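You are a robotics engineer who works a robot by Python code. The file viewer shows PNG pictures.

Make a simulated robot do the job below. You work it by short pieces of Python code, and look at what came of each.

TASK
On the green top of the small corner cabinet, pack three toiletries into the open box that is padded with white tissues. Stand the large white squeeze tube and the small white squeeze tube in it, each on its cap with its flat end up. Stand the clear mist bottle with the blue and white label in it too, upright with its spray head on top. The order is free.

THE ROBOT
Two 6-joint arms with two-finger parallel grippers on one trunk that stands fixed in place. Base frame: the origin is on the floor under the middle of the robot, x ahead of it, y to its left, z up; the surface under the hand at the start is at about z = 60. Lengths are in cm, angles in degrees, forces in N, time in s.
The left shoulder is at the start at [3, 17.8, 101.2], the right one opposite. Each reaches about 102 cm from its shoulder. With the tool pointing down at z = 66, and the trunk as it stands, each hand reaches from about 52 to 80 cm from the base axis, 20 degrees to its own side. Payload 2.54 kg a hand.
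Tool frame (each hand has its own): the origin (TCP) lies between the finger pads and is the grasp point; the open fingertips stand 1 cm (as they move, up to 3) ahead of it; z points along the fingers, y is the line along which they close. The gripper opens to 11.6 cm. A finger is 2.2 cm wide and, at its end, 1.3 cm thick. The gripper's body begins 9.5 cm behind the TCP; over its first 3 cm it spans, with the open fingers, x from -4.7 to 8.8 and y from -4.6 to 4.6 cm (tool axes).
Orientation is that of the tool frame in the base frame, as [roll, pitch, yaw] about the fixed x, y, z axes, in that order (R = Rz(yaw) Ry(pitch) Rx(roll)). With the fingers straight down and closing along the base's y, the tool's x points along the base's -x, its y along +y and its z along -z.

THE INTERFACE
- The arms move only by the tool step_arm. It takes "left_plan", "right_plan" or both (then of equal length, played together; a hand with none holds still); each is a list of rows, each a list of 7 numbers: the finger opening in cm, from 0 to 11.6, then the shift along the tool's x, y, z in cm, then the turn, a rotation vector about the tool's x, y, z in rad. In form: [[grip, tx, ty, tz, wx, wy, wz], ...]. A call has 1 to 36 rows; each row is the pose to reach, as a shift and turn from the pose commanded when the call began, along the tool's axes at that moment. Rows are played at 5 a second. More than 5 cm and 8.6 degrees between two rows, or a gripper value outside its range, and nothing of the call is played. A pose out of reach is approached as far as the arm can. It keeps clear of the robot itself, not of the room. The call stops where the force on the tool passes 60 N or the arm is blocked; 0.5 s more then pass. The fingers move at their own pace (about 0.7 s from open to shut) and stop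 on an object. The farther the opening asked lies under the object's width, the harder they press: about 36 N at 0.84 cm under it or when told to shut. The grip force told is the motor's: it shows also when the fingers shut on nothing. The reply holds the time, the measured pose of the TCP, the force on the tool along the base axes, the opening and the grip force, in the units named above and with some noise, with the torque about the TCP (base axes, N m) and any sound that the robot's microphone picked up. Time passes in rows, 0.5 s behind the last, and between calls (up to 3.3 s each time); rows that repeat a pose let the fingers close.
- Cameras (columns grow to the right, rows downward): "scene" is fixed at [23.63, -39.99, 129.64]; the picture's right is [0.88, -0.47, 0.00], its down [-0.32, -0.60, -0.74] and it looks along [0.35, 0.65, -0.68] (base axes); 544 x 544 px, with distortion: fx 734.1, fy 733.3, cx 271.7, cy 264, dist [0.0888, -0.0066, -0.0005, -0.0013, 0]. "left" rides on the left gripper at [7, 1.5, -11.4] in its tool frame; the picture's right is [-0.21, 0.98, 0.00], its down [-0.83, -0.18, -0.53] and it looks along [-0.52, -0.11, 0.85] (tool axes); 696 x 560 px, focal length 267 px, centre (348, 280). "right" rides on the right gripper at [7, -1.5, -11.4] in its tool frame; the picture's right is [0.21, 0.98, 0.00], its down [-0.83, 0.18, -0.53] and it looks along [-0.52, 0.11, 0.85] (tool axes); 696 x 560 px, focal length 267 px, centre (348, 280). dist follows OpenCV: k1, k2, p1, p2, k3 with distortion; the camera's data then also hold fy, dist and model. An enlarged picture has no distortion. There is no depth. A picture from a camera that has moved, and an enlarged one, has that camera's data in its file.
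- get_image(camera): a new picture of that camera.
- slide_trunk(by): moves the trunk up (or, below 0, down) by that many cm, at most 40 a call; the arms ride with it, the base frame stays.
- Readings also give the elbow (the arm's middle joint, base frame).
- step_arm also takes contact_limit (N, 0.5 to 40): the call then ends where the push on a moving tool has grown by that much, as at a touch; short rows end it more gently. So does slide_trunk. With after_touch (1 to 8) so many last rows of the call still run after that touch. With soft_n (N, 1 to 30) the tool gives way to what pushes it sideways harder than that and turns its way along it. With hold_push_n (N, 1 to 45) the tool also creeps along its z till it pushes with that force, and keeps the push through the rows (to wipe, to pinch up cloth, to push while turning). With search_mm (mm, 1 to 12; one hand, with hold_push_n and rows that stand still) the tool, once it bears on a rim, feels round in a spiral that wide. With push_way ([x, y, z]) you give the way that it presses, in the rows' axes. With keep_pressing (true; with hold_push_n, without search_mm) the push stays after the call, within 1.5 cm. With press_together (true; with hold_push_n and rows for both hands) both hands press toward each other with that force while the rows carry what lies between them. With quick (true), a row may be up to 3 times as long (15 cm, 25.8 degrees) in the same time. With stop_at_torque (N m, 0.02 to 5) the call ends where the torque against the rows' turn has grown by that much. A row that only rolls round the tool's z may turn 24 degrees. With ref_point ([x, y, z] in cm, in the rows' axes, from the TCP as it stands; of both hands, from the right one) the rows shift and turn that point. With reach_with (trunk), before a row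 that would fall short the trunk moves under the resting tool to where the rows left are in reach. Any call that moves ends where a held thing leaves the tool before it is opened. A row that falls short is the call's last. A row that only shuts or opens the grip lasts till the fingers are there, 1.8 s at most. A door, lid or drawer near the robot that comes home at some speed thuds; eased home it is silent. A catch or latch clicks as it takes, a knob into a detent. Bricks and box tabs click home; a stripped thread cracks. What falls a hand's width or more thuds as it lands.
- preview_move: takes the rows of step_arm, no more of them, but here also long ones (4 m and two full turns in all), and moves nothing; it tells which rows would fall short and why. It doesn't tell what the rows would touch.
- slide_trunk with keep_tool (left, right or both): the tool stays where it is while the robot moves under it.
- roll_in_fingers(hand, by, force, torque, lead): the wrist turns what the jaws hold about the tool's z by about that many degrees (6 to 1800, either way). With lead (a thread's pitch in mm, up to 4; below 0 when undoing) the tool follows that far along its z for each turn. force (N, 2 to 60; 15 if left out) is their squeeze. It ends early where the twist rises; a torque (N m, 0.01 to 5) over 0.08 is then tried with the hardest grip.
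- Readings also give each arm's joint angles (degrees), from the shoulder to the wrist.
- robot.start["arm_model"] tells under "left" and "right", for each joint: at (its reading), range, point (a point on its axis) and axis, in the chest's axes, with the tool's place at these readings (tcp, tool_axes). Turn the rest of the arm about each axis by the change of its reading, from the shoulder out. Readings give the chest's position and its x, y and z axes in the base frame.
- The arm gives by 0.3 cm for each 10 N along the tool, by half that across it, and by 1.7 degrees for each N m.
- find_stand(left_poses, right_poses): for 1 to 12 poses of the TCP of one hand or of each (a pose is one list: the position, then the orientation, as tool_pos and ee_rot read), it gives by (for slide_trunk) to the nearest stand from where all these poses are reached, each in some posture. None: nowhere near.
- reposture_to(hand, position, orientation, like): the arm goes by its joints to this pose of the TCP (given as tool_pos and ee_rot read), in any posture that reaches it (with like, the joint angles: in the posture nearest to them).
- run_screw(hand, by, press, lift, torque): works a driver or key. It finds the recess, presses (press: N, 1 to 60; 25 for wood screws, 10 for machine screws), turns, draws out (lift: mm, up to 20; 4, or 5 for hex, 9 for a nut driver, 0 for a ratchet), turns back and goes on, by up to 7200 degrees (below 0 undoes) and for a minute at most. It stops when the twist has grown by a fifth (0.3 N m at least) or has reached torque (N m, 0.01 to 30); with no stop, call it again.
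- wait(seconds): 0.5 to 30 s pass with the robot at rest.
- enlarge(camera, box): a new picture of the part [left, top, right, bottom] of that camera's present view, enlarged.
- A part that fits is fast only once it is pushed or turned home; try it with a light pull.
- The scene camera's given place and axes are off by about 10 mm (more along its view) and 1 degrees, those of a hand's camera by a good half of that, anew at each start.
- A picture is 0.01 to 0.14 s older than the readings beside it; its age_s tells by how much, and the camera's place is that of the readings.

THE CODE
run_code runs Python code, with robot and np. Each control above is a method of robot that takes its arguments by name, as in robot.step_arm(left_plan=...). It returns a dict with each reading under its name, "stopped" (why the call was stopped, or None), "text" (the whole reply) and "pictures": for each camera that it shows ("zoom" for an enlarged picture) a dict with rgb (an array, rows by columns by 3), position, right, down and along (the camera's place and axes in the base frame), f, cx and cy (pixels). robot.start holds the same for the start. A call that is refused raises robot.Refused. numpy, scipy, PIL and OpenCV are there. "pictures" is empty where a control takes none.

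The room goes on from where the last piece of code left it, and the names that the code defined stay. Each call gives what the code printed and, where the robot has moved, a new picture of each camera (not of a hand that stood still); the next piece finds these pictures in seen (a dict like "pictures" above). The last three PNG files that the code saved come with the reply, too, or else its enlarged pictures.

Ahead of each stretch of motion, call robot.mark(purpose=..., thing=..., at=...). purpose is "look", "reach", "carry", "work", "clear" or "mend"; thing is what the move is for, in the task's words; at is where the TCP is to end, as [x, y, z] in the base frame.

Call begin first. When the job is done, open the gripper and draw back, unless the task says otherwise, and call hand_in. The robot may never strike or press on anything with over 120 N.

Request:
begin()

```text
The code runs in /workdir/runs/start0.
time_s: 0.0
left_tool_pos: [30.28, 20.2, 88.47]
left_ee_rot: [180.0, -0.1, 180.0]
left_wrist_force: [-0.8, -0.8, 0.4]
left_wrist_torque: [0.02, 0.0, 0.01]
left_width: 11.6
left_grasp_force: 0.0
left_joint angles: [5.0, -10.0, 0.0, 134.4, 0.0, 89.9, -5.0]
left_elbow: [-2.76, 17.22, 136.09]
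right_tool_pos: [60.6, -7.39, 87.77]
right_ee_rot: [-179.9, 0.0, 180.0]
right_wrist_force: [0.9, 0.6, -0.5]
right_wrist_torque: [0.0, 0.0, -0.04]
right_width: 11.58
right_grasp_force: 0.1
right_joint angles: [-10.3, 35.8, 0.0, 122.2, 0.0, 89.9, 10.3]
right_elbow: [23.39, -14.0, 130.33]
trunk travel left (down, up): [-6.0, 48.0]
chest position: [0.27, 0.12, 101.09]
chest axes: [[1.0, 0.0, -0.0023], [0.0, 1.0, -0.0004], [0.0023, 0.0004, 1.0]]
at 0 s; pictures: scene, right, left
```

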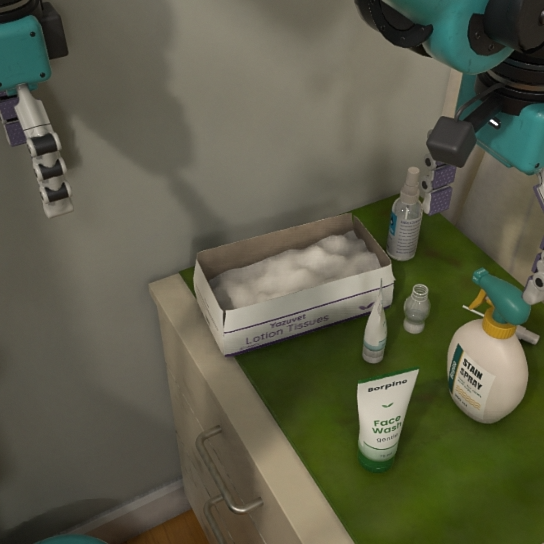

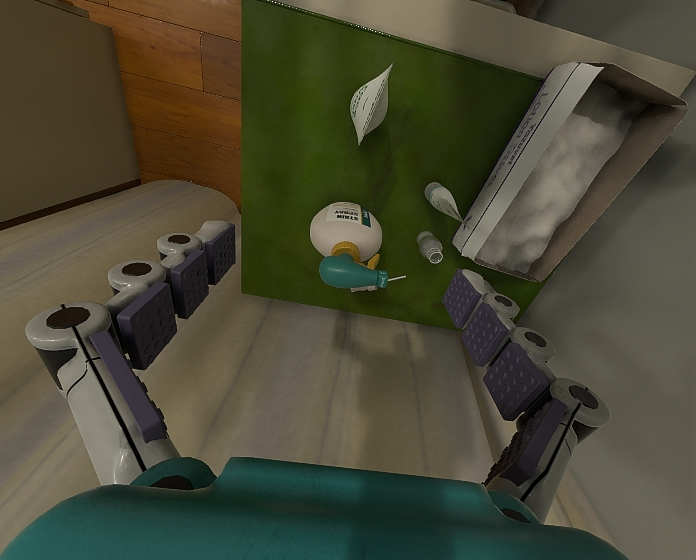

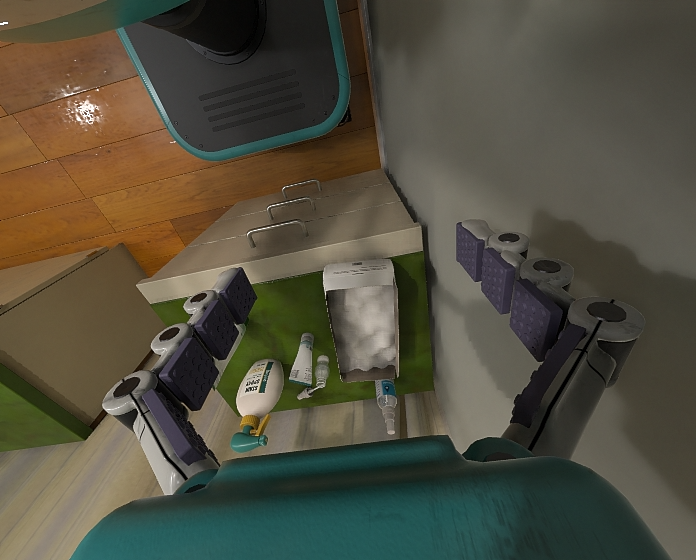

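```python
import numpy as np, json
from PIL import Image
s=robot.start
print(s.keys())
for k,v in s.items():
    if k!='pictures': print(k, v)
for k,p in s['pictures'].items():
    print(k,{a:(b if a!='rgb' else b.shape) for a,b in p.items()})
S0=s['pictures']
z=robot.enlarge(camera='scene',box=[180,150,460,430]); Z1=z['pictures']['zoom']
print(z['text'])
print({a:(b if a!='rgb' else b.shape) for a,b in Z1.items()})
z=robot.enlarge(camera='scene',box=[330,260,544,490]); Z2=z['pictures']['zoom']
z=robot.enlarge(camera='left',box=[220,240,440,460]); Z3=z['pictures']['zoom']
```

```text
dict_keys(['stopped', 'text', 'time_s', 'left_tool_pos', 'left_ee_rot', 'left_wrist_force', 'left_wrist_torque', 'left_width', 'left_grasp_force', 'left_joint angles', 'left_elbow', 'right_tool_pos', 'right_ee_rot', 'right_wrist_force', 'right_wrist_torque', 'right_width', 'right_grasp_force', 'right_joint angles', 'right_elbow', 'trunk travel left (down, up)', 'chest position', 'chest axes', 'pictures', 'arm_model'])
stopped None
text time_s: 0.0
left_tool_pos: [30.28, 20.2, 88.47]
left_ee_rot: [180.0, -0.1, 180.0]
left_wrist_force: [-0.8, -0.8, 0.4]
left_wrist_torque: [0.02, 0.0, 0.01]
left_width: 11.6
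left_grasp_force: 0.0
left_joint angles: [5.0, -10.0, 0.0, 134.4, 0.0, 89.9, -5.0]
left_elbow: [-2.76, 17.22, 136.09]
right_tool_pos: [60.6, -7.39, 87.77]
right_ee_rot: [-179.9, 0.0, 180.0]
right_wrist_force: [0.9, 0.6, -0.5]
right_wrist_torque: [0.0, 0.0, -0.04]
right_width: 11.58
right_grasp_force: 0.1
right_joint angles: [-10.3, 35.8, 0.0, 122.2, 0.0, 89.9, 10.3]
right_elbow: [23.39, -14.0, 130.33]
trunk travel left (down, up): [-6.0, 48.0]
chest position: [0.27, 0.12, 101.09]
chest axes: [[1.0, 0.0, -0.0023], [0.0, 1.0, -0.0004], [0.0023, 0.0004, 1.0]]
time_s 0.0
left_tool_pos [30.28, 20.2, 88.47]
left_ee_rot [180.0, -0.1, 180.0]
left_wrist_force [-0.8, -0.8, 0.4]
left_wrist_torque [0.02, 0.0, 0.01]
left_width 11.6
left_grasp_force 0.0
left_joint angles [5.0, -10.0, 0.0, 134.4, 0.0, 89.9, -5.0]
left_elbow [-2.76, 17.22, 136.09]
right_tool_pos [60.6, -7.39, 87.77]
right_ee_rot [-179.9, 0.0, 180.0]
right_wrist_force [0.9, 0.6, -0.5]
right_wrist_torque [0.0, 0.0, -0.04]
right_width 11.58
right_grasp_force 0.1
right_joint angles [-10.3, 35.8, 0.0, 122.2, 0.0, 89.9, 10.3]
right_elbow [23.39, -14.0, 130.33]
trunk travel left (down, up) [-6.0, 48.0]
chest position [0.27, 0.12, 101.09]
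chest axes [[1.0, 0.0, -0.0023], [0.0, 1.0, -0.0004], [0.0023, 0.0004, 1.0]]
arm_model {'left': {'at': [5.03, -10.02, 0.0, 134.41, 0.0, 89.92, -5.03], 'range': [[-129.0, 129.0], [-52.0, 84.0], [0.0, 0.0], [28.0, 167.0], [-164.0, 164.0], [-115.0, 115.0], [-172.0, 172.0]], 'point': [[2.8, 17.78, -16.23], [2.76, 17.78, 0.14], [0.9, 17.61, 10.59], [-3.45, 17.22, 34.95], [19.83, 19.28, 12.16], [29.79, 20.16, 12.19], [29.82, 20.16, 5.69]], 'axis': [[-0.0023, -0.0004, 1.0], [0.0, 0.0, 0.0], [0.0, 0.0, 0.0], [0.0, 0.0, 0.0], [-0.9962, -0.0877, -0.0023], [-0.0877, 0.9961, 0.0001], [-0.0037, -0.0004, 1.0]], 'slides': [False, False, False, False, False, False, False], 'tcp': [29.89, 20.17, -12.31], 'tool_axes': [[-1.0, 0.0, -0.0037], [0.0, 1.0, 0.0004], [0.0037, 0.0004, -1.0]]}, 'right': {'at': [-10.32, 35.77, 0.0, 122.24, -0.01, 89.88, 10.29], 'range': [[-129.0, 129.0], [-52.0, 84.0], [0.0, 0.0], [28.0, 167.0], [-164.0, 164.0], [-115.0, 115.0], [-172.0, 172.0]], 'point': [[2.8, -17.84, -16.24], [2.76, -17.85, 0.13], [8.85, -16.74, 8.75], [23.03, -14.16, 28.87], [50.23, -9.21, 11.52], [60.07, -7.42, 11.55], [60.1, -7.41, 5.05]], 'axis': [[0.0023, 0.0004, -1.0], [0.0, 0.0, 0.0], [0.0, 0.0, 0.0], [0.0, 0.0, 0.0], [0.9838, 0.1791, 0.0023], [-0.1791, 0.9838, -0.0002], [0.0043, 0.0006, -1.0]], 'slides': [False, False, False, False, False, False, False], 'tcp': [60.18, -7.4, -12.95], 'tool_axes': [[-1.0, -0.0005, -0.0043], [-0.0005, 1.0, 0.0006], [0.0043, 0.0006, -1.0]]}}
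scene {'position': array([ 23.63, -39.99, 129.64]), 'right': array([ 0.8816, -0.472 ,  0.    ]), 'down': array([-0.3194, -0.5966, -0.7363]), 'along': array([ 0.3475,  0.6491, -0.6767]), 'f': 734.1, 'cx': 271.7, 'cy': 264.0, 'fy': 733.3, 'dist': array([ 0.0888, -0.0066, -0.0005, -0.0013,  0.    ]), 'model': 'radial', 'age_s': 0.101, 'rgb': (544, 544, 3)}
right {'position': array([53.63, -8.88, 99.05]), 'right': array([-2.157e-01,  9.764e-01, -6.000e-04]), 'down': array([0.8254, 0.1827, 0.5341]), 'along': array([ 0.5216,  0.1147, -0.8454]), 'f': 267.3, 'cx': 348.0, 'cy': 280.0, 'age_s': 0.041, 'rgb': (560, 696, 3)}
left {'position': array([23.29, 21.78, 99.93]), 'right': array([ 2.148e-01,  9.767e-01, -1.000e-04]), 'down': array([ 0.8261, -0.1817,  0.5333]), 'along': array([ 0.5209, -0.1146, -0.8459]), 'f': 267.3, 'cx': 348.0, 'cy': 280.0, 'age_s': 0.044, 'rgb': (560, 696, 3)}
1.95 times; it has an f, cx and cy of its own
{'position': array([ 23.63, -39.99, 129.64]), 'right': array([ 0.8816, -0.472 ,  0.    ]), 'down': array([-0.3194, -0.5966, -0.7363]), 'along': array([ 0.3475,  0.6491, -0.6767]), 'f': 1430.0, 'cx': 178.5, 'cy': 221.7, 'age_s': 0.101, 'rgb': (544, 544, 3)}
at 0 s; pictures: 002_zoom.png, 003_zoom.png, 004_zoom.png
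```

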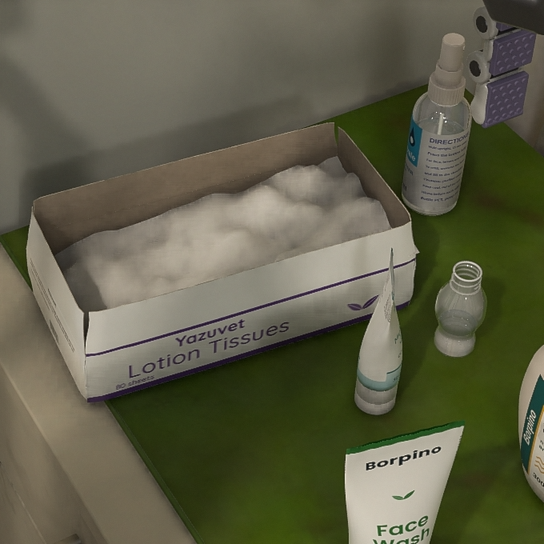

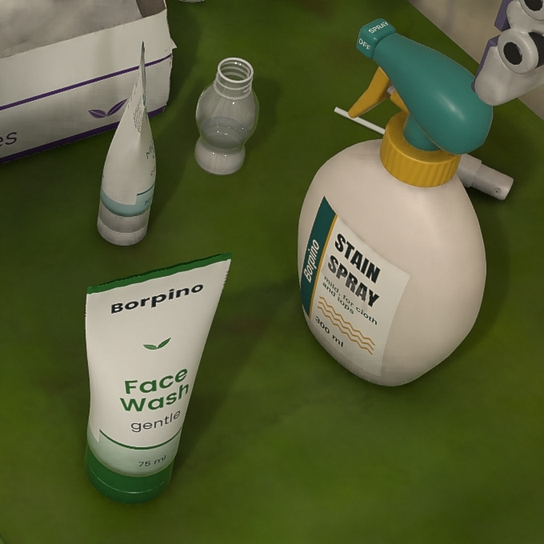

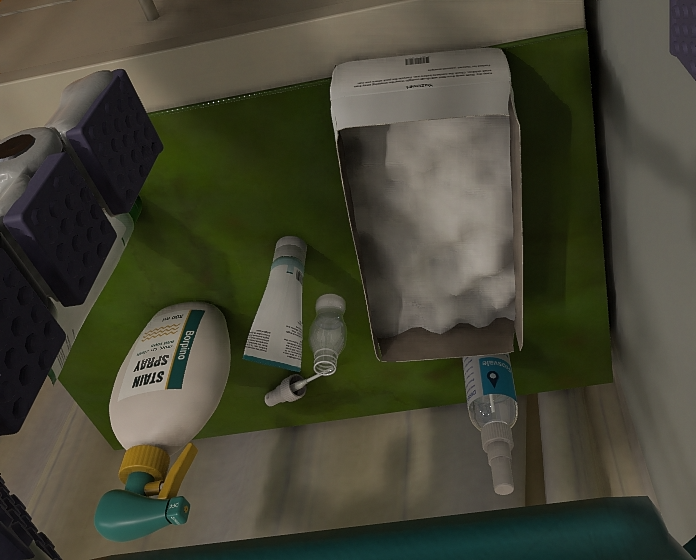

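```python
z=robot.enlarge(camera='right',box=[420,40,696,320]); Z4=z['pictures']['zoom']
z=robot.enlarge(camera='right',box=[290,40,490,300]); Z5=z['pictures']['zoom']
z=robot.enlarge(camera='scene',box=[185,200,405,365]); Z6=z['pictures']['zoom']
for Z in (Z1,Z2,Z3,Z4,Z5,Z6): print({a:(b if a!='rgb' else b.shape) for a,b in Z.items()})
```

```text
{'position': array([ 23.63, -39.99, 129.64]), 'right': array([ 0.8816, -0.472 ,  0.    ]), 'down': array([-0.3194, -0.5966, -0.7363]), 'along': array([ 0.3475,  0.6491, -0.6767]), 'f': 1430.0, 'cx': 178.5, 'cy': 221.7, 'age_s': 0.101, 'rgb': (544, 544, 3)}
{'position': array([ 23.63, -39.99, 129.64]), 'right': array([ 0.8816, -0.472 ,  0.    ]), 'down': array([-0.3194, -0.5966, -0.7363]), 'along': array([ 0.3475,  0.6491, -0.6767]), 'f': 1748.2, 'cx': -117.9, 'cy': 9.4, 'age_s': 0.101, 'rgb': (544, 544, 3)}
{'position': array([23.29, 21.78, 99.93]), 'right': array([ 2.148e-01,  9.767e-01, -1.000e-04]), 'down': array([ 0.8261, -0.1817,  0.5333]), 'along': array([ 0.5209, -0.1146, -0.8459]), 'f': 680.4, 'cx': 393.8, 'cy': 101.8, 'age_s': 0.044, 'rgb': (560, 696, 3)}
{'position': array([53.63, -8.88, 99.05]), 'right': array([-2.157e-01,  9.764e-01, -6.000e-04]), 'down': array([0.8254, 0.1827, 0.5341]), 'along': array([ 0.5216,  0.1147, -0.8454]), 'f': 534.6, 'cx': 0.0, 'cy': 480.0, 'age_s': 0.041, 'rgb': (560, 696, 3)}
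{'position': array([53.63, -8.88, 99.05]), 'right': array([-2.157e-01,  9.764e-01, -6.000e-04]), 'down': array([0.8254, 0.1827, 0.5341]), 'along': array([ 0.5216,  0.1147, -0.8454]), 'f': 575.7, 'cx': 257.5, 'cy': 516.9, 'age_s': 0.041, 'rgb': (560, 696, 3)}
{'position': array([ 23.63, -39.99, 129.64]), 'right': array([ 0.8816, -0.472 ,  0.    ]), 'down': array([-0.3194, -0.5966, -0.7363]), 'along': array([ 0.3475,  0.6491, -0.6767]), 'f': 1819.2, 'cx': 214.4, 'cy': 226.1, 'age_s': 0.101, 'rgb': (544, 544, 3)}
at 0 s; pictures: 005_zoom.png, 006_zoom.png, 007_zoom.png
```

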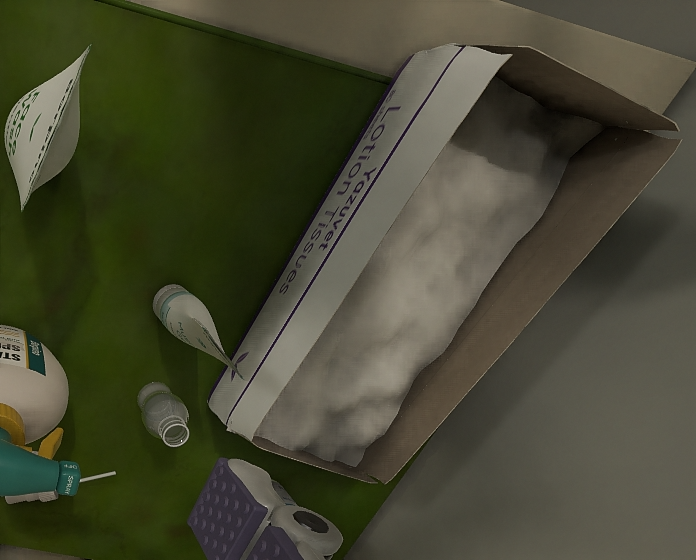

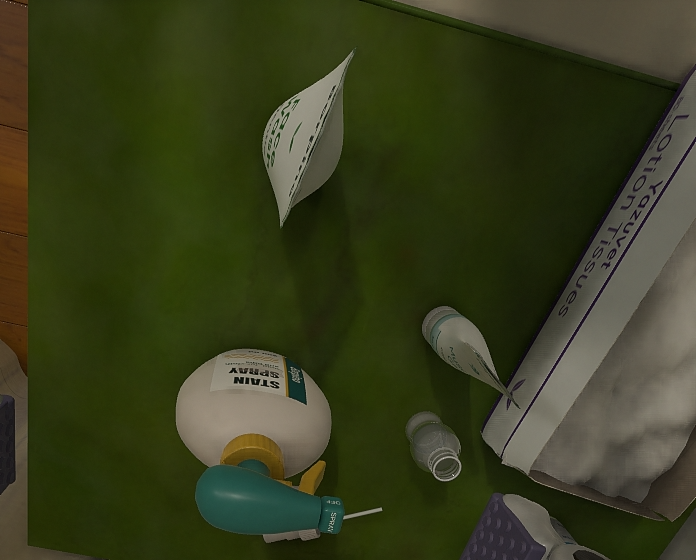

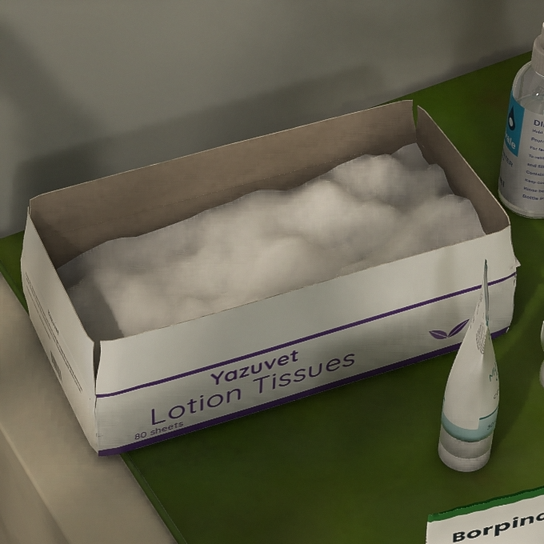

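```python
import cv2
def ray(P,u,v):
    if 'dist' in P and P['dist'] is not None:
        K=np.array([[P['f'],0,P['cx']],[0,P.get('fy',P['f']),P['cy']],[0,0,1.]])
        x,y=cv2.undistortPoints(np.array([[[u,v]]],float),K,np.array(P['dist']))[0,0]
    else:
        x,y=(u-P['cx'])/P['f'],(v-P['cy'])/P['f']
    d=np.array(P['along'])+x*np.array(P['right'])+y*np.array(P['down'])
    return np.array(P['position'],float),d/np.linalg.norm(d)
def onz(P,u,v,z):
    o,d=ray(P,u,v); return o+d*(z-o[2])/d[2]
def tri(*obs):
    A=np.zeros((3,3));b=np.zeros(3);R=[]
    for P,u,v in obs:
        o,d=ray(P,u,v);M=np.eye(3)-np.outer(d,d);A+=M;b+=M@o;R.append((o,M))
    p=np.linalg.solve(A,b)
    return p.round(2),[round(float(np.linalg.norm(M@(p-o))),2) for o,M in R]
def proj(P,p):
    q=np.array(p,float)-P['position'];z=q@P['along'];x=q@P['right']/z;y=q@P['down']/z
    if 'dist' in P:
        k1,k2,p1,p2,k3=P['dist'];r2=x*x+y*y;c=1+k1*r2+k2*r2*r2
        x,y=x*c+2*p1*x*y+p2*(r2+2*x*x),y*c+p1*(r2+2*y*y)+2*p2*x*y
    return np.array([P['cx']+P['f']*x,P['cy']+P.get('fy',P['f'])*y])
print('box rim x-y-',tri((Z6,101,341),(Z4,512,55),(Z3,337,129)))
print('box rim x-y+',tri((Z6,29,200),(Z4,681,140),(Z3,519,118)))
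print('box rim x+y-',tri((Z6,510,227),(Z4,253,440),(Z3,379,360)))
print('box rim x+y+',tri((Z6,413,101),(Z4,385,483),(Z3,522,350)))
print('big top a',tri((Z2,87,288),(Z5,355,48)))
print('big top b',tri((Z2,231,253),(Z5,281,227)))
print('small top a',tri((Z2,143,42),(Z5,513,402),(Z3,301,372)))
print('small top b',tri((Z2,145,105),(Z5,474,350),(Z3,243,359)))
print('small top b',tri((Z2,145,105),(Z3,243,359)))
print('small bottle top',tri((Z2,235,70),(Z5,446,467),(Z3,325,368)))
print('mist top',tri((Z1,454,38),(Z3,504,489)))
print('straw end',tri((Z2,336,109),(Z5,382,510)))
print('box bottom x-y-',tri((Z6,99,455),(Z4,414,53)))
for n,P,u,v in [('big',Z2,128,482),('small',Z2,122,230),('mist',Z1,431,199),('sb',Z2,220,157),('straw',Z2,336,109)]:
    print(n,onz(P,u,v,60))
```

```text
box rim x-y- (array([45.45, 13.76, 67.85]), [1.43, 0.42, 1.1])
box rim x-y+ (array([46.58, 24.18, 68.02]), [1.3, 0.48, 0.88])
box rim x+y- (array([66.86, 11.4 , 67.47]), [1.51, 0.45, 1.08])
box rim x+y+ (array([68.1 , 22.16, 67.38]), [1.52, 0.5, 1.05])
big top a (array([50.36, -6.6 , 76.53]), [0.04, 0.04])
big top b (array([55.79, -7.86, 76.92]), [0.32, 0.32])
small top a (array([61.97,  6.84, 71.07]), [1.57, 0.83, 0.84])
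small top b (array([59.76,  3.5 , 71.15]), [1.41, 0.62, 0.87])
small top b (array([60.19,  3.71, 71.04]), [1.12, 1.12])
small bottle top (array([67.96,  6.7 , 66.6 ]), [1.55, 0.54, 1.03])
mist top (array([75.54, 19.25, 73.75]), [1.37, 1.37])
straw end (array([71.29,  2.78, 67.6 ]), [0.56, 0.56])
box bottom x-y- (array([45.13, 11.36, 63.92]), [0.2, 0.2])
big [54.25814851 -6.47786886 60.        ]
small [62.37437412  6.07213909 60.        ]
mist [76.85257929 20.24782182 60.        ]
sb [69.90168992  7.84309347 60.        ]
straw [77.72184593  7.74110996 60.        ]
at 0 s; pictures: none, as the robot has not moved
```

```python
def zoom(cam,box):
    return robot.enlarge(camera=cam,box=box)['pictures']['zoom']
ZL=zoom('scene',[0,70,150,220])
ZR=zoom('scene',[400,110,544,310])
ZM=zoom('scene',[360,160,470,270])
```

```text
at 0 s; pictures: 008_zoom.png, 009_zoom.png, 010_zoom.png
```

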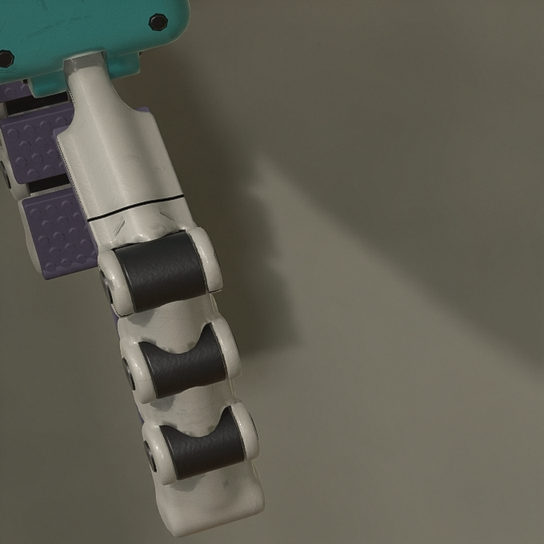

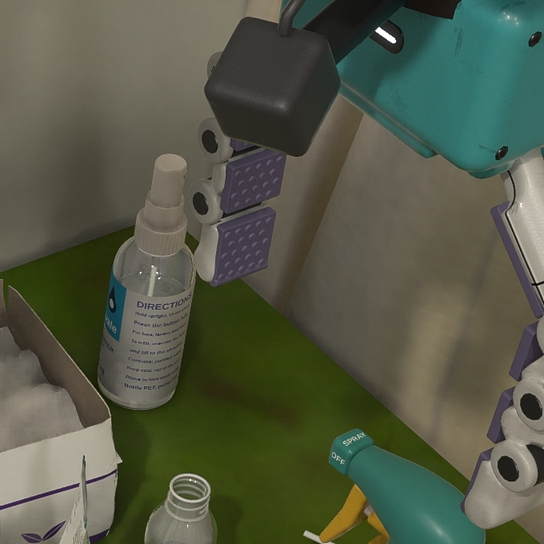

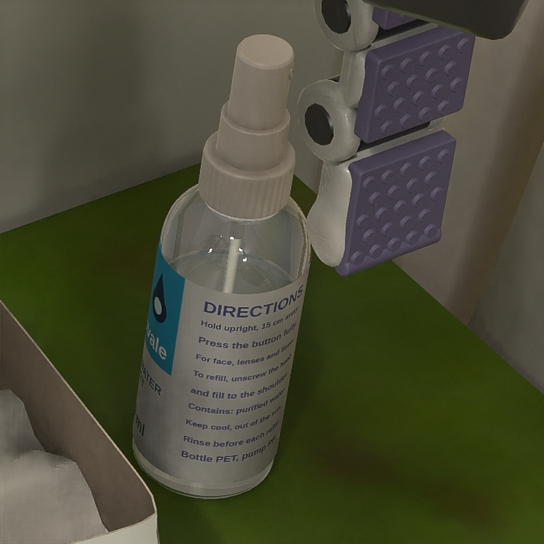

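```python
RA=zoom('right',[90,210,270,380])
RB=zoom('right',[420,260,600,430])
RC=zoom('right',[400,165,500,275])
```

```text
at 0 s; pictures: 011_zoom.png, 012_zoom.png, 013_zoom.png
```

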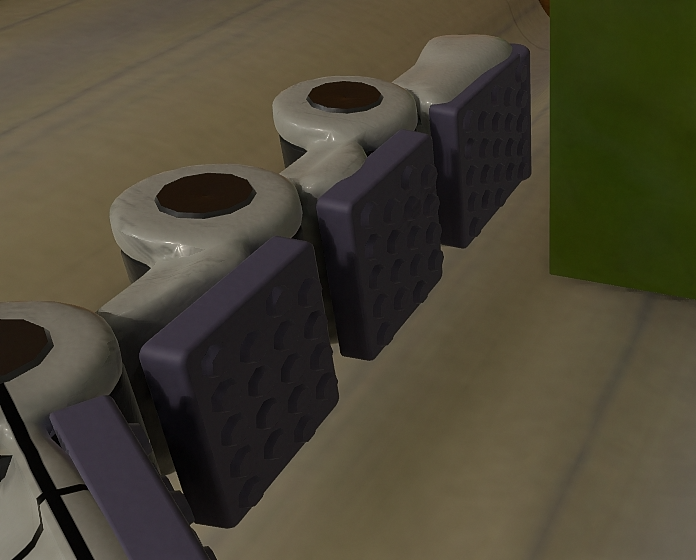

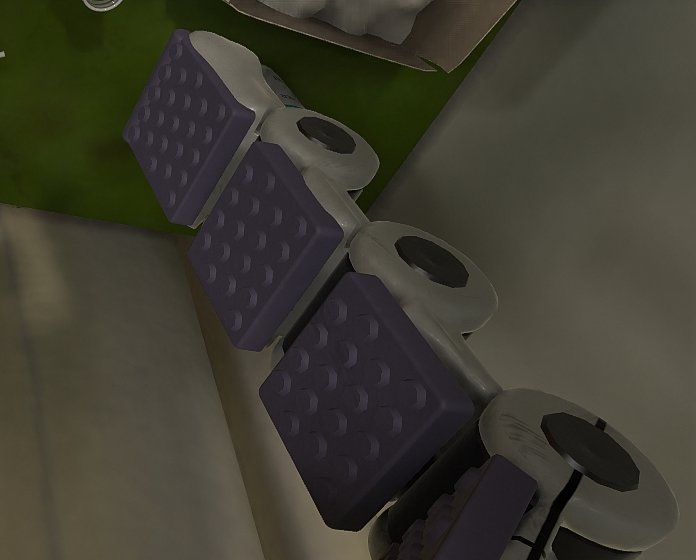

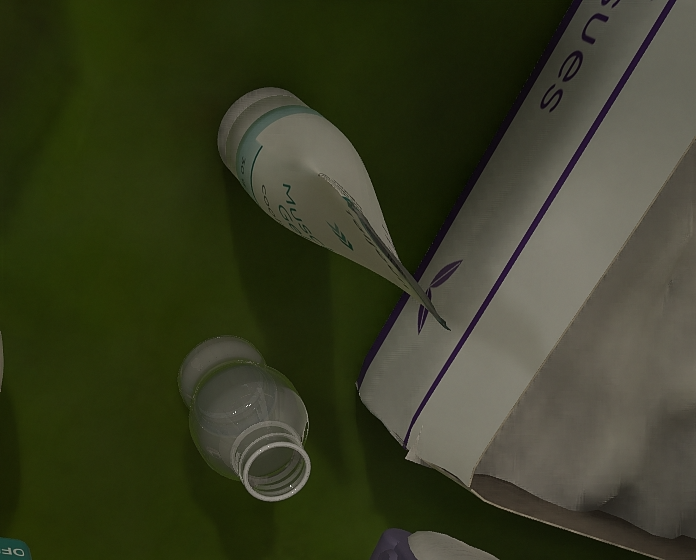

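```python
LA=zoom('left',[120,255,300,425])
LB=zoom('left',[430,205,610,375])
LC=zoom('left',[300,250,430,390])
```

```text
at 0 s; pictures: 014_zoom.png, 015_zoom.png, 016_zoom.png
```

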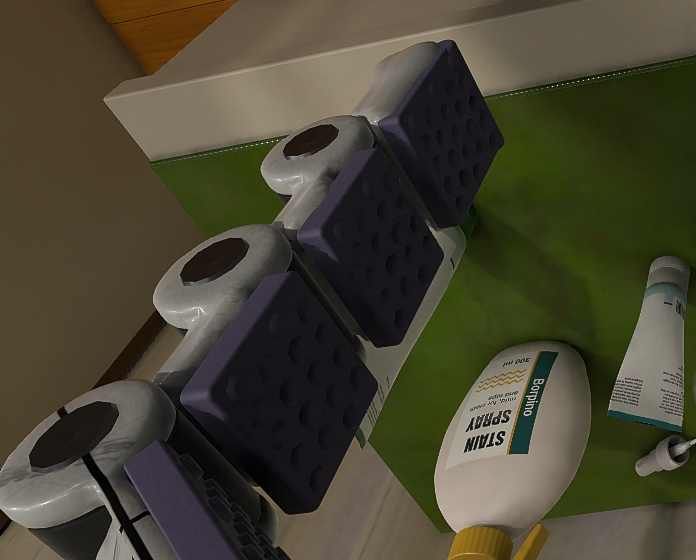

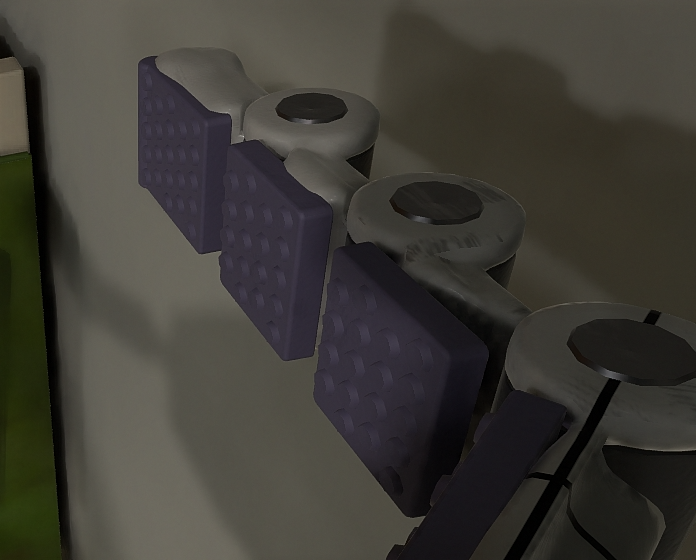

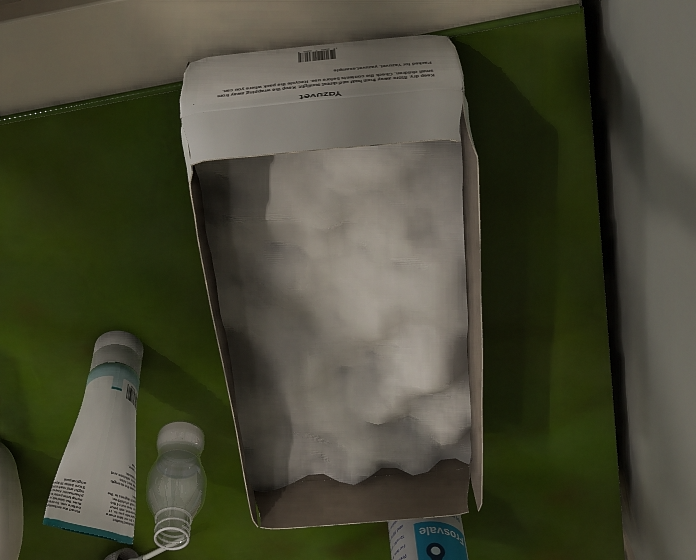

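```python
from scipy.spatial.transform import Rotation as Ro
from scipy.optimize import least_squares
def Rm(rpy): return Ro.from_euler('xyz',rpy,degrees=True).as_matrix()
T0={h:(np.array(s[h+'_tool_pos']),Rm(s[h+'_ee_rot'])) for h in('left','right')}
for Z in (Z1,Z2,Z6,ZL,ZR,ZM,S0['scene']): Z['cam']='scene'
for Z in (Z4,Z5,RA,RB,RC,S0['right']): Z['cam']='right'
for Z in (Z3,LA,LB,LC,S0['left']): Z['cam']='left'
CAL={c:np.zeros(6) for c in('scene','left','right')}
def cor(P,cal=None):
    c=(cal or CAL)[P['cam']]
    A=np.array([P['right'],P['down'],P['along']]).T
    B=A@Ro.from_rotvec(np.radians(c[3:])).as_matrix()
    Q=dict(P);Q['position']=P['position']+A@c[:3];Q['right'],Q['down'],Q['along']=B.T
    return Q
PTS={
'b00':[(Z6,101,341),(Z4,512,55),(LC,191,166)],
'b01':[(Z6,29,200),(Z4,681,140),(LC,478,156)],
'b10':[(Z6,510,227),(RC,471,487),(LC,256,526)],
'b11':[(Z6,413,101),(Z4,385,483),(LC,480,512)],
'biga':[(Z2,87,288),(Z5,355,48)],
'bigb':[(Z2,231,253),(Z5,281,227),(LA,363,448)],
'sma':[(Z2,143,42),(RC,450,330),(LC,134,546)],
'smb':[(Z2,145,105),(RC,341,196),(LC,42,525)],
'sbt':[(Z2,235,70),(RC,276,471),(LC,171,537)],
'mt':[(ZM,266,50),(Z3,504,489)],
'leaf':[(Z6,430,333),(RC,462,261)],
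'leaf2':[(Z6,447,339),(RC,429,289)],
'straw':[(Z2,336,109),(Z5,382,510)],
}
# finger: name:(obs: pic, hand, sign, u, v)
FP={
'J3':[(RA,'right',-1,345,95),(RB,'right',1,327,133),(LA,'left',-1,311,139),(LB,'left',1,311,105),(ZM,'right',1,317,124),(ZR,'right',-1,507,469)],
'J2':[(RA,'right',-1,205,193),(RB,'right',1,433,260),(LA,'left',-1,214,260),(LB,'left',1,436,200),(ZR,'right',1,208,140),(ZR,'right',-1,531,405)],
'Ta':[(RA,'right',-1,528,46),(RB,'right',1,180,30),(LA,'left',-1,452,41),(LB,'left',1,139,58),(ZM,'right',1,343,276),(ZL,'left',1,45,279)],
'Tb':[(RA,'right',-1,530,178),(RB,'right',1,122,135),(LA,'left',-1,504,143),(LB,'left',1,139,185),(ZM,'right',1,441,238)],
}
F0={'J3':[1.2,7,-2],'J2':[1.2,7,-4.5],'Ta':[1.05,5.8,1],'Tb':[-1.05,5.8,1]}
def solve(verbose=True,skip=()):
    names=[n for n in PTS if n not in skip];fn=list(FP)
    x0=np.concatenate([np.zeros(18)]+[tri(*PTS[n])[0] for n in names]+[F0[n] for n in fn])
    def un(x):
        cal={c:x[6*i:6*i+6] for i,c in enumerate(('scene','left','right'))}
        X=x[18:].reshape(-1,3)
        return cal,dict(zip(names+fn,X))
    def res(x,rep=False):
        cal,X=un(x);r=[]
        r+=list(cal['scene']/[.7,.7,1.2,.7,.7,.7])+list(cal['left']/[.4,.4,.6,.4,.4,.4])+list(cal['right']/[.4,.4,.6,.4,.4,.4])
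        cache={}
        def C(P):
            if id(P) not in cache: cache[id(P)]=cor(P,cal)
            return cache[id(P)]
        for n in names:
            e=[(proj(C(P),X[n])-[u,v]) for P,u,v in PTS[n]]
            r+=list(np.concatenate(e)/2)
            if rep: print(n,X[n].round(2),np.round(e,1).tolist())
        for n in fn:
            e=[(proj(C(P),T0[h][0]+T0[h][1]@(X[n]*[1,sg,1]))-[u,v]) for P,h,sg,u,v in FP[n]]
            r+=list(np.concatenate(e)/4)
            if rep: print(n,X[n].round(2),np.round(e,1).tolist())
        r+=list((X['Ta']-F0['Ta'])/[.07,.1,.2])+list((X['Tb']-F0['Tb'])/[.07,.1,.2])+list((X['Ta']-X['Tb']*[-1,1,1])/.03)
        return np.array(r)
    o=least_squares(res,x0,loss='soft_l1')
    if verbose: res(o.x,True)
    return un(o.x)
cal,X=solve()
CAL.update(cal)
print({k:v.round(2) for k,v in CAL.items()})
```

```text
b00 [45.32 13.51 67.55] [[-2.1, 1.0], [-1.0, -1.0], [1.4, 3.7]]
b01 [46.55 24.02 67.72] [[1.7, -2.0], [0.8, 1.4], [-1.6, -8.1]]
b10 [66.6  11.06 67.5 ] [[-0.2, -1.1], [-1.0, -1.5], [2.1, 1.5]]
b11 [67.74 21.67 67.52] [[-0.1, -0.2], [0.1, 0.8], [-0.4, -0.4]]
biga [50.05 -6.23 73.82] [[1.2, 0.4], [0.9, -0.3]]
bigb [55.98 -7.46 73.84] [[-0.8, 0.5], [-0.2, 0.3], [0.2, 0.7]]
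sma [61.73  6.64 71.13] [[-0.2, -0.6], [0.1, 0.6], [-1.3, -1.5]]
smb [59.52  3.17 71.07] [[0.6, -0.8], [0.3, 0.4], [-1.5, -2.0]]
sbt [67.65  6.36 66.62] [[0.5, 1.2], [0.3, -0.5], [0.8, 1.3]]
mt [74.5  18.66 74.01] [[-0.1, 0.6], [0.8, 1.5]]
leaf [62.3  10.98 62.13] [[-0.6, -0.4], [-0.3, 0.1]]
leaf2 [63.53 11.05 60.99] [[0.3, 0.2], [0.2, -0.0]]
straw [74.03  5.12 61.89] [[0.1, -0.0], [0.1, -0.1]]
J3 [ 1.17  7.08 -1.51] [[-0.1, -0.1], [0.2, -0.3], [-0.5, 0.0], [0.0, 1.3], [-0.1, 1.1], [-0.5, 0.1]]
J2 [ 1.15  7.15 -3.91] [[-0.0, 0.9], [1.2, -1.1], [0.1, -0.9], [0.1, 2.0], [0.3, 1.1], [-1.1, 1.5]]
Ta [1.1  5.81 1.01] [[0.1, 1.4], [-3.1, -0.5], [-0.4, -2.1], [0.4, 1.2], [0.8, -3.0], [-0.5, 1.3]]
Tb [-1.1   5.8   1.01] [[-0.4, -1.5], [0.7, 1.7], [0.2, -1.2], [0.1, -1.6], [0.0, -0.8]]
{'scene': array([-0.35,  1.61,  0.23,  0.06, -0.29,  0.21]), 'left': array([-0.08,  0.14, -0.31, -0.64,  0.04,  0.19]), 'right': array([ 0.07,  0.24,  0.04,  0.23, -0.27,  0.06])}
at 0 s; pictures: none, as the robot has not moved
```

```python
def ctri(*o): return tri(*[(cor(P),u,v) for P,u,v in o])
def conz(P,u,v,z): return onz(cor(P),u,v,z).round(2)
from PIL import ImageDraw
def overlay(P,circles=(),lines=(),name='o.png',sc=2):
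    im=Image.fromarray(P['rgb']).resize((P['rgb'].shape[1]*sc,P['rgb'].shape[0]*sc),Image.LANCZOS);d=ImageDraw.Draw(im);Q=cor(P)
    for (x,y,z,r) in circles:
        pts=[tuple((proj(Q,[x+r*np.cos(a),y+r*np.sin(a),z])+.5)*sc) for a in np.linspace(0,2*np.pi,50)]
        d.line(pts,fill=(255,0,0))
    for L in lines:
        d.line([tuple((proj(Q,p)+.5)*sc) for p in L],fill=(255,255,0))
    im.save(name)
print('green corner x-y+',conz(LC,582,5,60),'x+y+',conz(Z3,612,382,60),conz(RB,350,238,60))
print('wall edge',conz(ZM,0,232,60),conz(ZM,198,164,60),' far edge',conz(ZM,395,261,60),conz(ZM,543,400,60))
print('right edge',conz(S0['right'],242,0,60),conz(S0['right'],241,293,60))
print('box bottom',conz(Z6,99,455,60),conz(Z6,508,332,60),conz(RC,358,385,60),conz(Z4,414,53,60))
big=(X['biga']+X['bigb'])/2;sm=(X['sma']+X['smb'])/2;mt=X['mt']
print(big,sm,mt)
overlay(Z2,[(big[0],big[1],60,1.8),(big[0],big[1],62,1.8),(sm[0],sm[1],60,1.2),(sm[0],sm[1],61.5,1.2)],name='a.png')
overlay(ZM,[(mt[0],mt[1],60,1.9),(mt[0],mt[1],68,1.9),(mt[0],mt[1],74,.7),(mt[0],mt[1],70,1.15),(mt[0],mt[1],71.3,1.15)],name='b.png')
ZB=zoom('scene',[205,205,385,320]);ZB['cam']='scene'
im=ZB['rgb'].astype(float);Image.fromarray(np.clip((im-50)*2,0,255).astype('uint8')).resize((1088,1088),Image.LANCZOS).save('c.png')
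```

```text
green corner x-y+ [45.81 29.77 60.  ] x+y+ [84.53 29.66 60.  ] [82.79 30.02 60.  ]
wall edge [75.13 30.12 60.  ] [82.38 30.05 60.  ]  far edge [84.76 23.28 60.  ] [84.53 16.14 60.  ]
right edge [ 46.48 -21.86  60.  ] [ 84.61 -21.79  60.  ]
box bottom [44.83 13.33 60.  ] [67.2  10.73 60.  ] [67.12 10.77 60.  ] [44.43 13.37 60.  ]
[53.01347485 -6.84482912 73.83014303] [60.62561783  4.90555841 71.10184631] [74.50168841 18.66057765 74.00784136]
at 0 s; pictures: a.png, b.png, c.png
```

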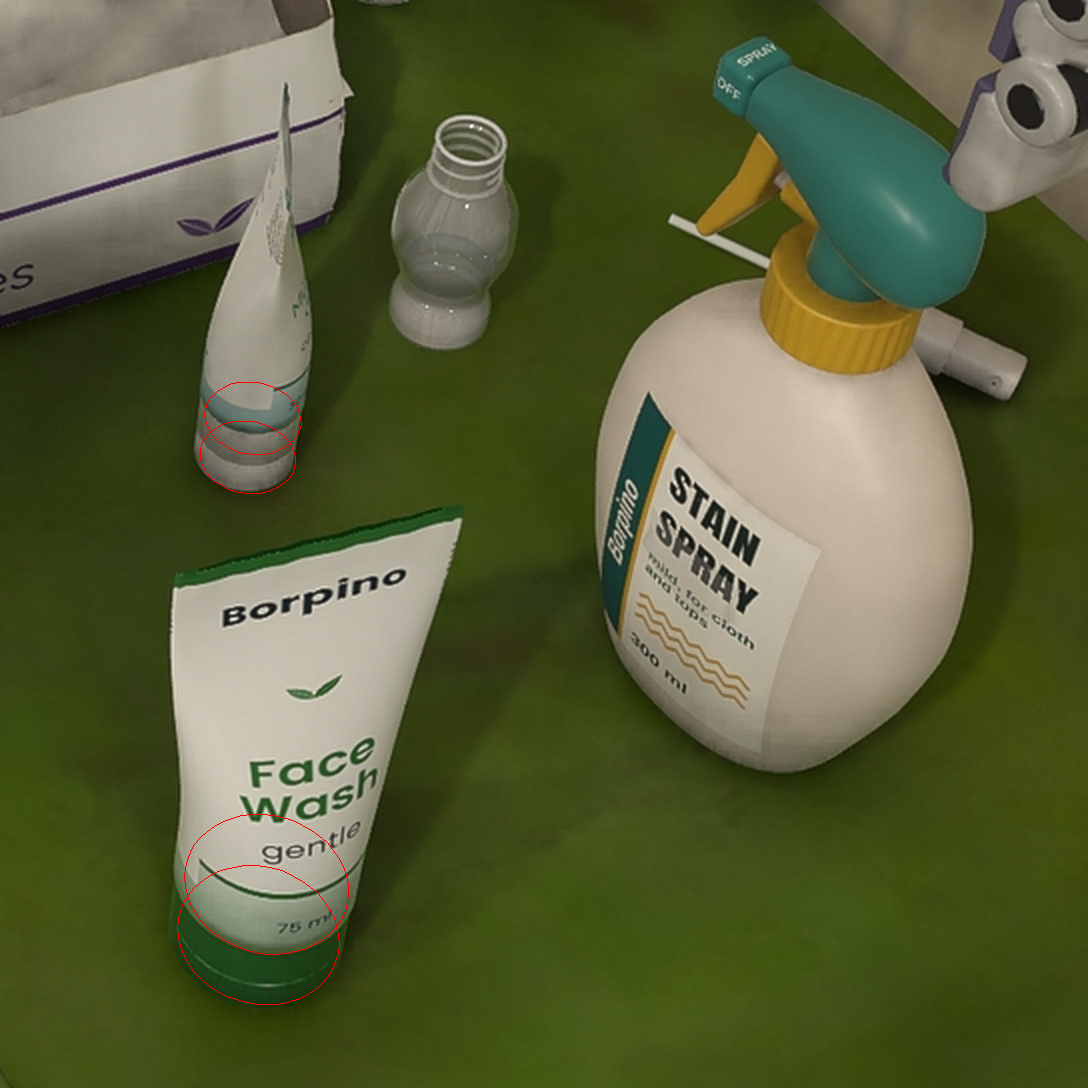

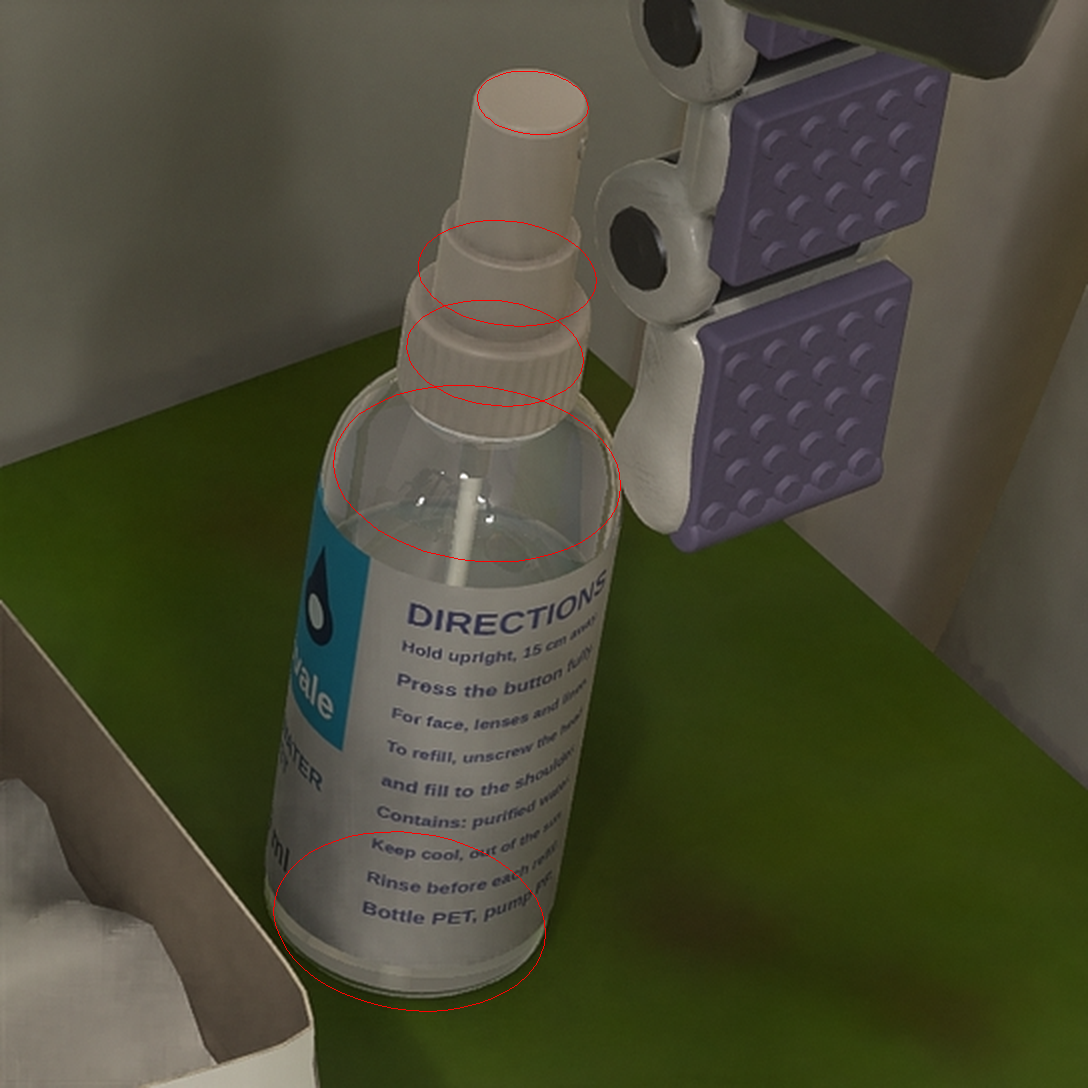

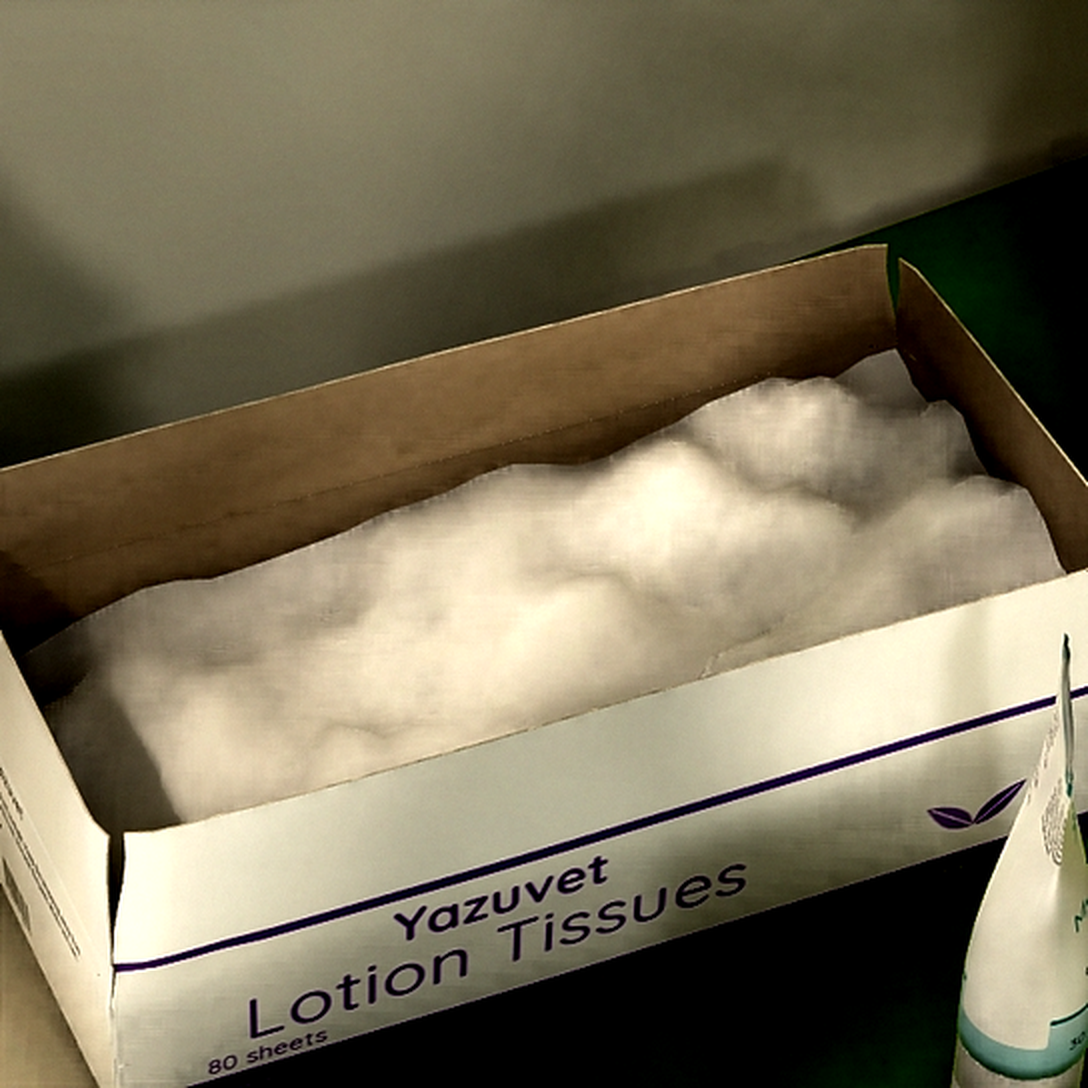

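```python
def zoom(cam,box,n=1):
    Zs=[robot.enlarge(camera=cam,box=box)['pictures']['zoom'] for _ in range(n)]
    Z=Zs[0];Z['cam']=cam;Z['avg']=np.mean([z['rgb'].astype(np.float32) for z in Zs],0);return Z
VS=zoom('scene',[205,205,385,320],3);VL=zoom('left',[315,275,415,385],3);VR=zoom('right',[465,70,660,285],3)
O=X['b00'].copy();ex=(X['b10']-X['b00']+X['b11']-X['b01']);ex[2]=0;ex/=np.linalg.norm(ex);ey=np.array([-ex[1],ex[0],0])
print(ex,ey,np.degrees(np.arctan2(ex[1],ex[0])))
res_=0.05
uu,vv=np.meshgrid(np.arange(0,21.5,res_),np.arange(0,10.7,res_))
def projv(Q,p):
    q=p-Q['position'];z=q@Q['along'];return (Q['cx']+Q['f']*(q@Q['right'])/z).astype(np.float32),(Q['cy']+Q['f']*(q@Q['down'])/z).astype(np.float32)
def ortho(V,h):
    Q=cor(V);p=O*[1,1,0]+uu[...,None]*ex+vv[...,None]*ey+(np.zeros_like(uu)+h)[...,None]*np.array([0,0,1.])
    a,b=projv(Q,p);g=cv2.remap(V['avg'].mean(2),a,b,cv2.INTER_LINEAR)
    t=(67.6-p[...,2])/(Q['position'][2]-p[...,2]);r=p+(Q['position']-p)*t[...,None]-O
    m=(r@ex>.2)&(r@ex<21.2)&(r@ey>.2)&(r@ey<10.4)
    return g,m
rows=[]
for h in (63,64,65):
    row=[]
    for V in (VS,VL,VR):
        g,m=ortho(V,h);row.append(np.clip((g-g[m].mean())/g[m].std()*50+128,0,255)[::-1])
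    rows.append(np.hstack(row))
Image.fromarray(np.vstack(rows).astype('uint8')).save('a.png')
```

```text
[ 0.99366388 -0.11239257  0.        ] [0.11239257 0.99366388 0.        ] -6.453255187515796
at 0 s; pictures: a.png
```

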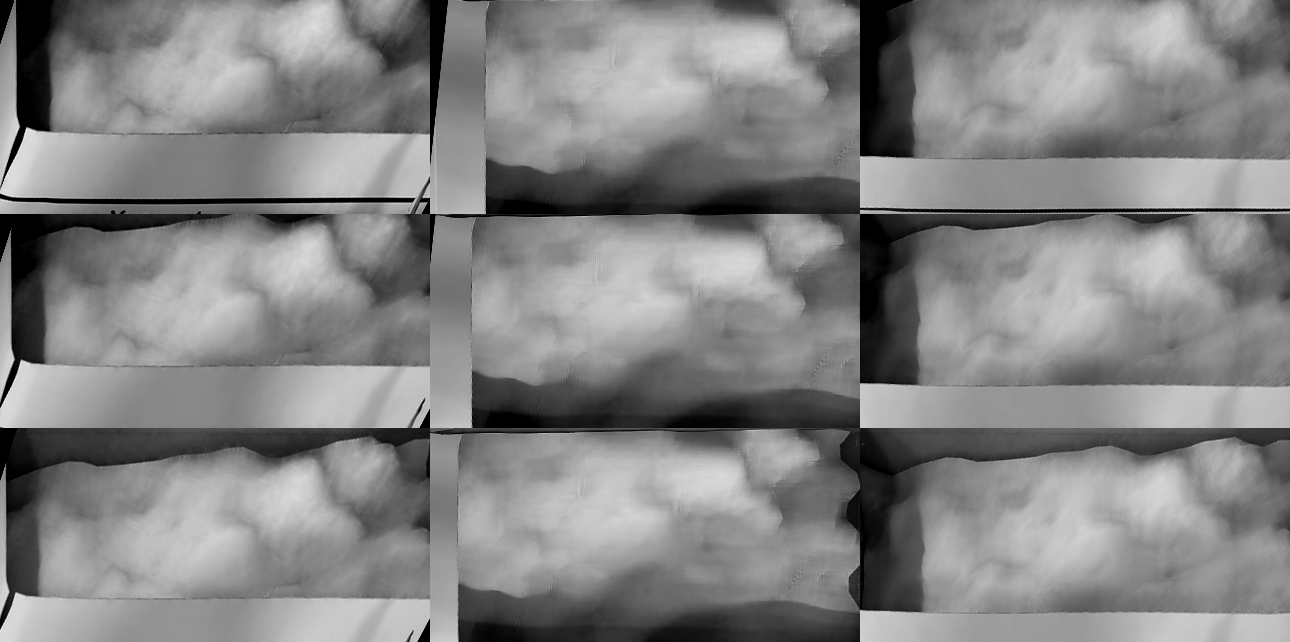

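```python
from scipy.ndimage import gaussian_filter as gf
def sweep(Vs,pairs,hs=np.arange(62,66.6,.1),w=14):
    out=[]
    for h in hs:
        G=[]
        for V in Vs:
            g,m=ortho(V,h);g=np.log(g+5);m=m&(g>np.percentile(g[m],70)-.6);m=cv2.erode(m.astype('uint8'),np.ones((7,7),'uint8')).astype(float)
            b=(gf(g*m,1.5)/(gf(m,1.5)+1e-6)-gf(g*m,12)/(gf(m,12)+1e-6))*m
            G.append((b,m))
        sc=0
        for i,j in pairs:
            m=G[i][1]*G[j][1];a=G[i][0]*m;b=G[j][0]*m
            sc=sc+gf(a*b,w)/np.sqrt(gf(a*a,w)*gf(b*b,w)+1e-12)*m
        out.append(sc/len(pairs))
    out=np.array(out);return hs[out.argmax(0)],out.max(0)
H,Cf=sweep([VS,VL,VR],[(0,1),(1,2)])
np.set_printoptions(linewidth=200,suppress=True)
def showH(H,Cf):
    print('v\\u '+' '.join('%4d'%u for u in range(1,22)))
    for v in range(10,0,-1):
        print('%3d '%v+' '.join(('%4.1f'%(H[v*20,u*20]-60) if Cf[v*20,u*20]>.5 else '   .') for u in range(1,22)))
    c=cv2.applyColorMap(np.clip((H-62.5)/3.5*255,0,255).astype('uint8'),cv2.COLORMAP_JET)[...,::-1]*(Cf>.5)[...,None]
    Image.fromarray(c[::-1].astype('uint8')).resize((860,428)).save('a.png')
showH(H,Cf)
```

```text
v\u    1    2    3    4    5    6    7    8    9   10   11   12   13   14   15   16   17   18   19   20   21
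 10    .    .    .  2.8  2.9  3.1  2.9  3.0  3.5  3.5  3.9  3.9  3.7  3.8  4.0  4.3  4.0  4.5  4.5  4.2  4.4
  9    .    .    .  2.9  2.9  2.8  3.0  3.1  3.3  3.5  3.8  3.8  3.7  3.8  4.1  4.3  4.1  4.4  4.5  4.5    .
  8    .    .    .  3.0  2.9  2.8  3.1  3.2  3.2  3.3  3.7  3.8  3.8  3.7  4.1  4.3  4.2  4.1  3.8  3.7  4.4
  7    .    .    .  3.0  2.9  2.8  3.0  3.1  3.2  3.3  3.8  3.9  3.9  3.6  3.4  4.2  4.3  4.2  4.1  4.0  4.4
  6    .    .  3.9  3.0  2.9  3.1  3.1  2.9  2.9  3.4  3.9  4.0  3.9  3.5  3.3  3.3  4.3  4.3  4.2  4.4  4.4
  5    .    .    .  2.9  3.0  3.3  3.2  3.1    .  4.6  4.4  4.2  3.8  3.4  3.2  3.2  4.4  4.4  4.4  4.6  4.9
  4    .    .    .    .    .  3.7    .    .    .  4.7  4.6    .    .    .    .    .  4.4  4.5  4.5  4.7  4.9
  3    .    .    .    .    .    .    .    .    .  4.8    .    .    .    .    .    .    .    .    .    .  4.8
  2    .    .    .    .    .    .    .    .    .  6.5    .  6.1    .    .    .    .    .    .    .    .    .
  1    .    .    .    .    .    .    .    .    .    .    .    .    .    .    .    .    .    .    .    .    .
at 0 s; pictures: a.png
```

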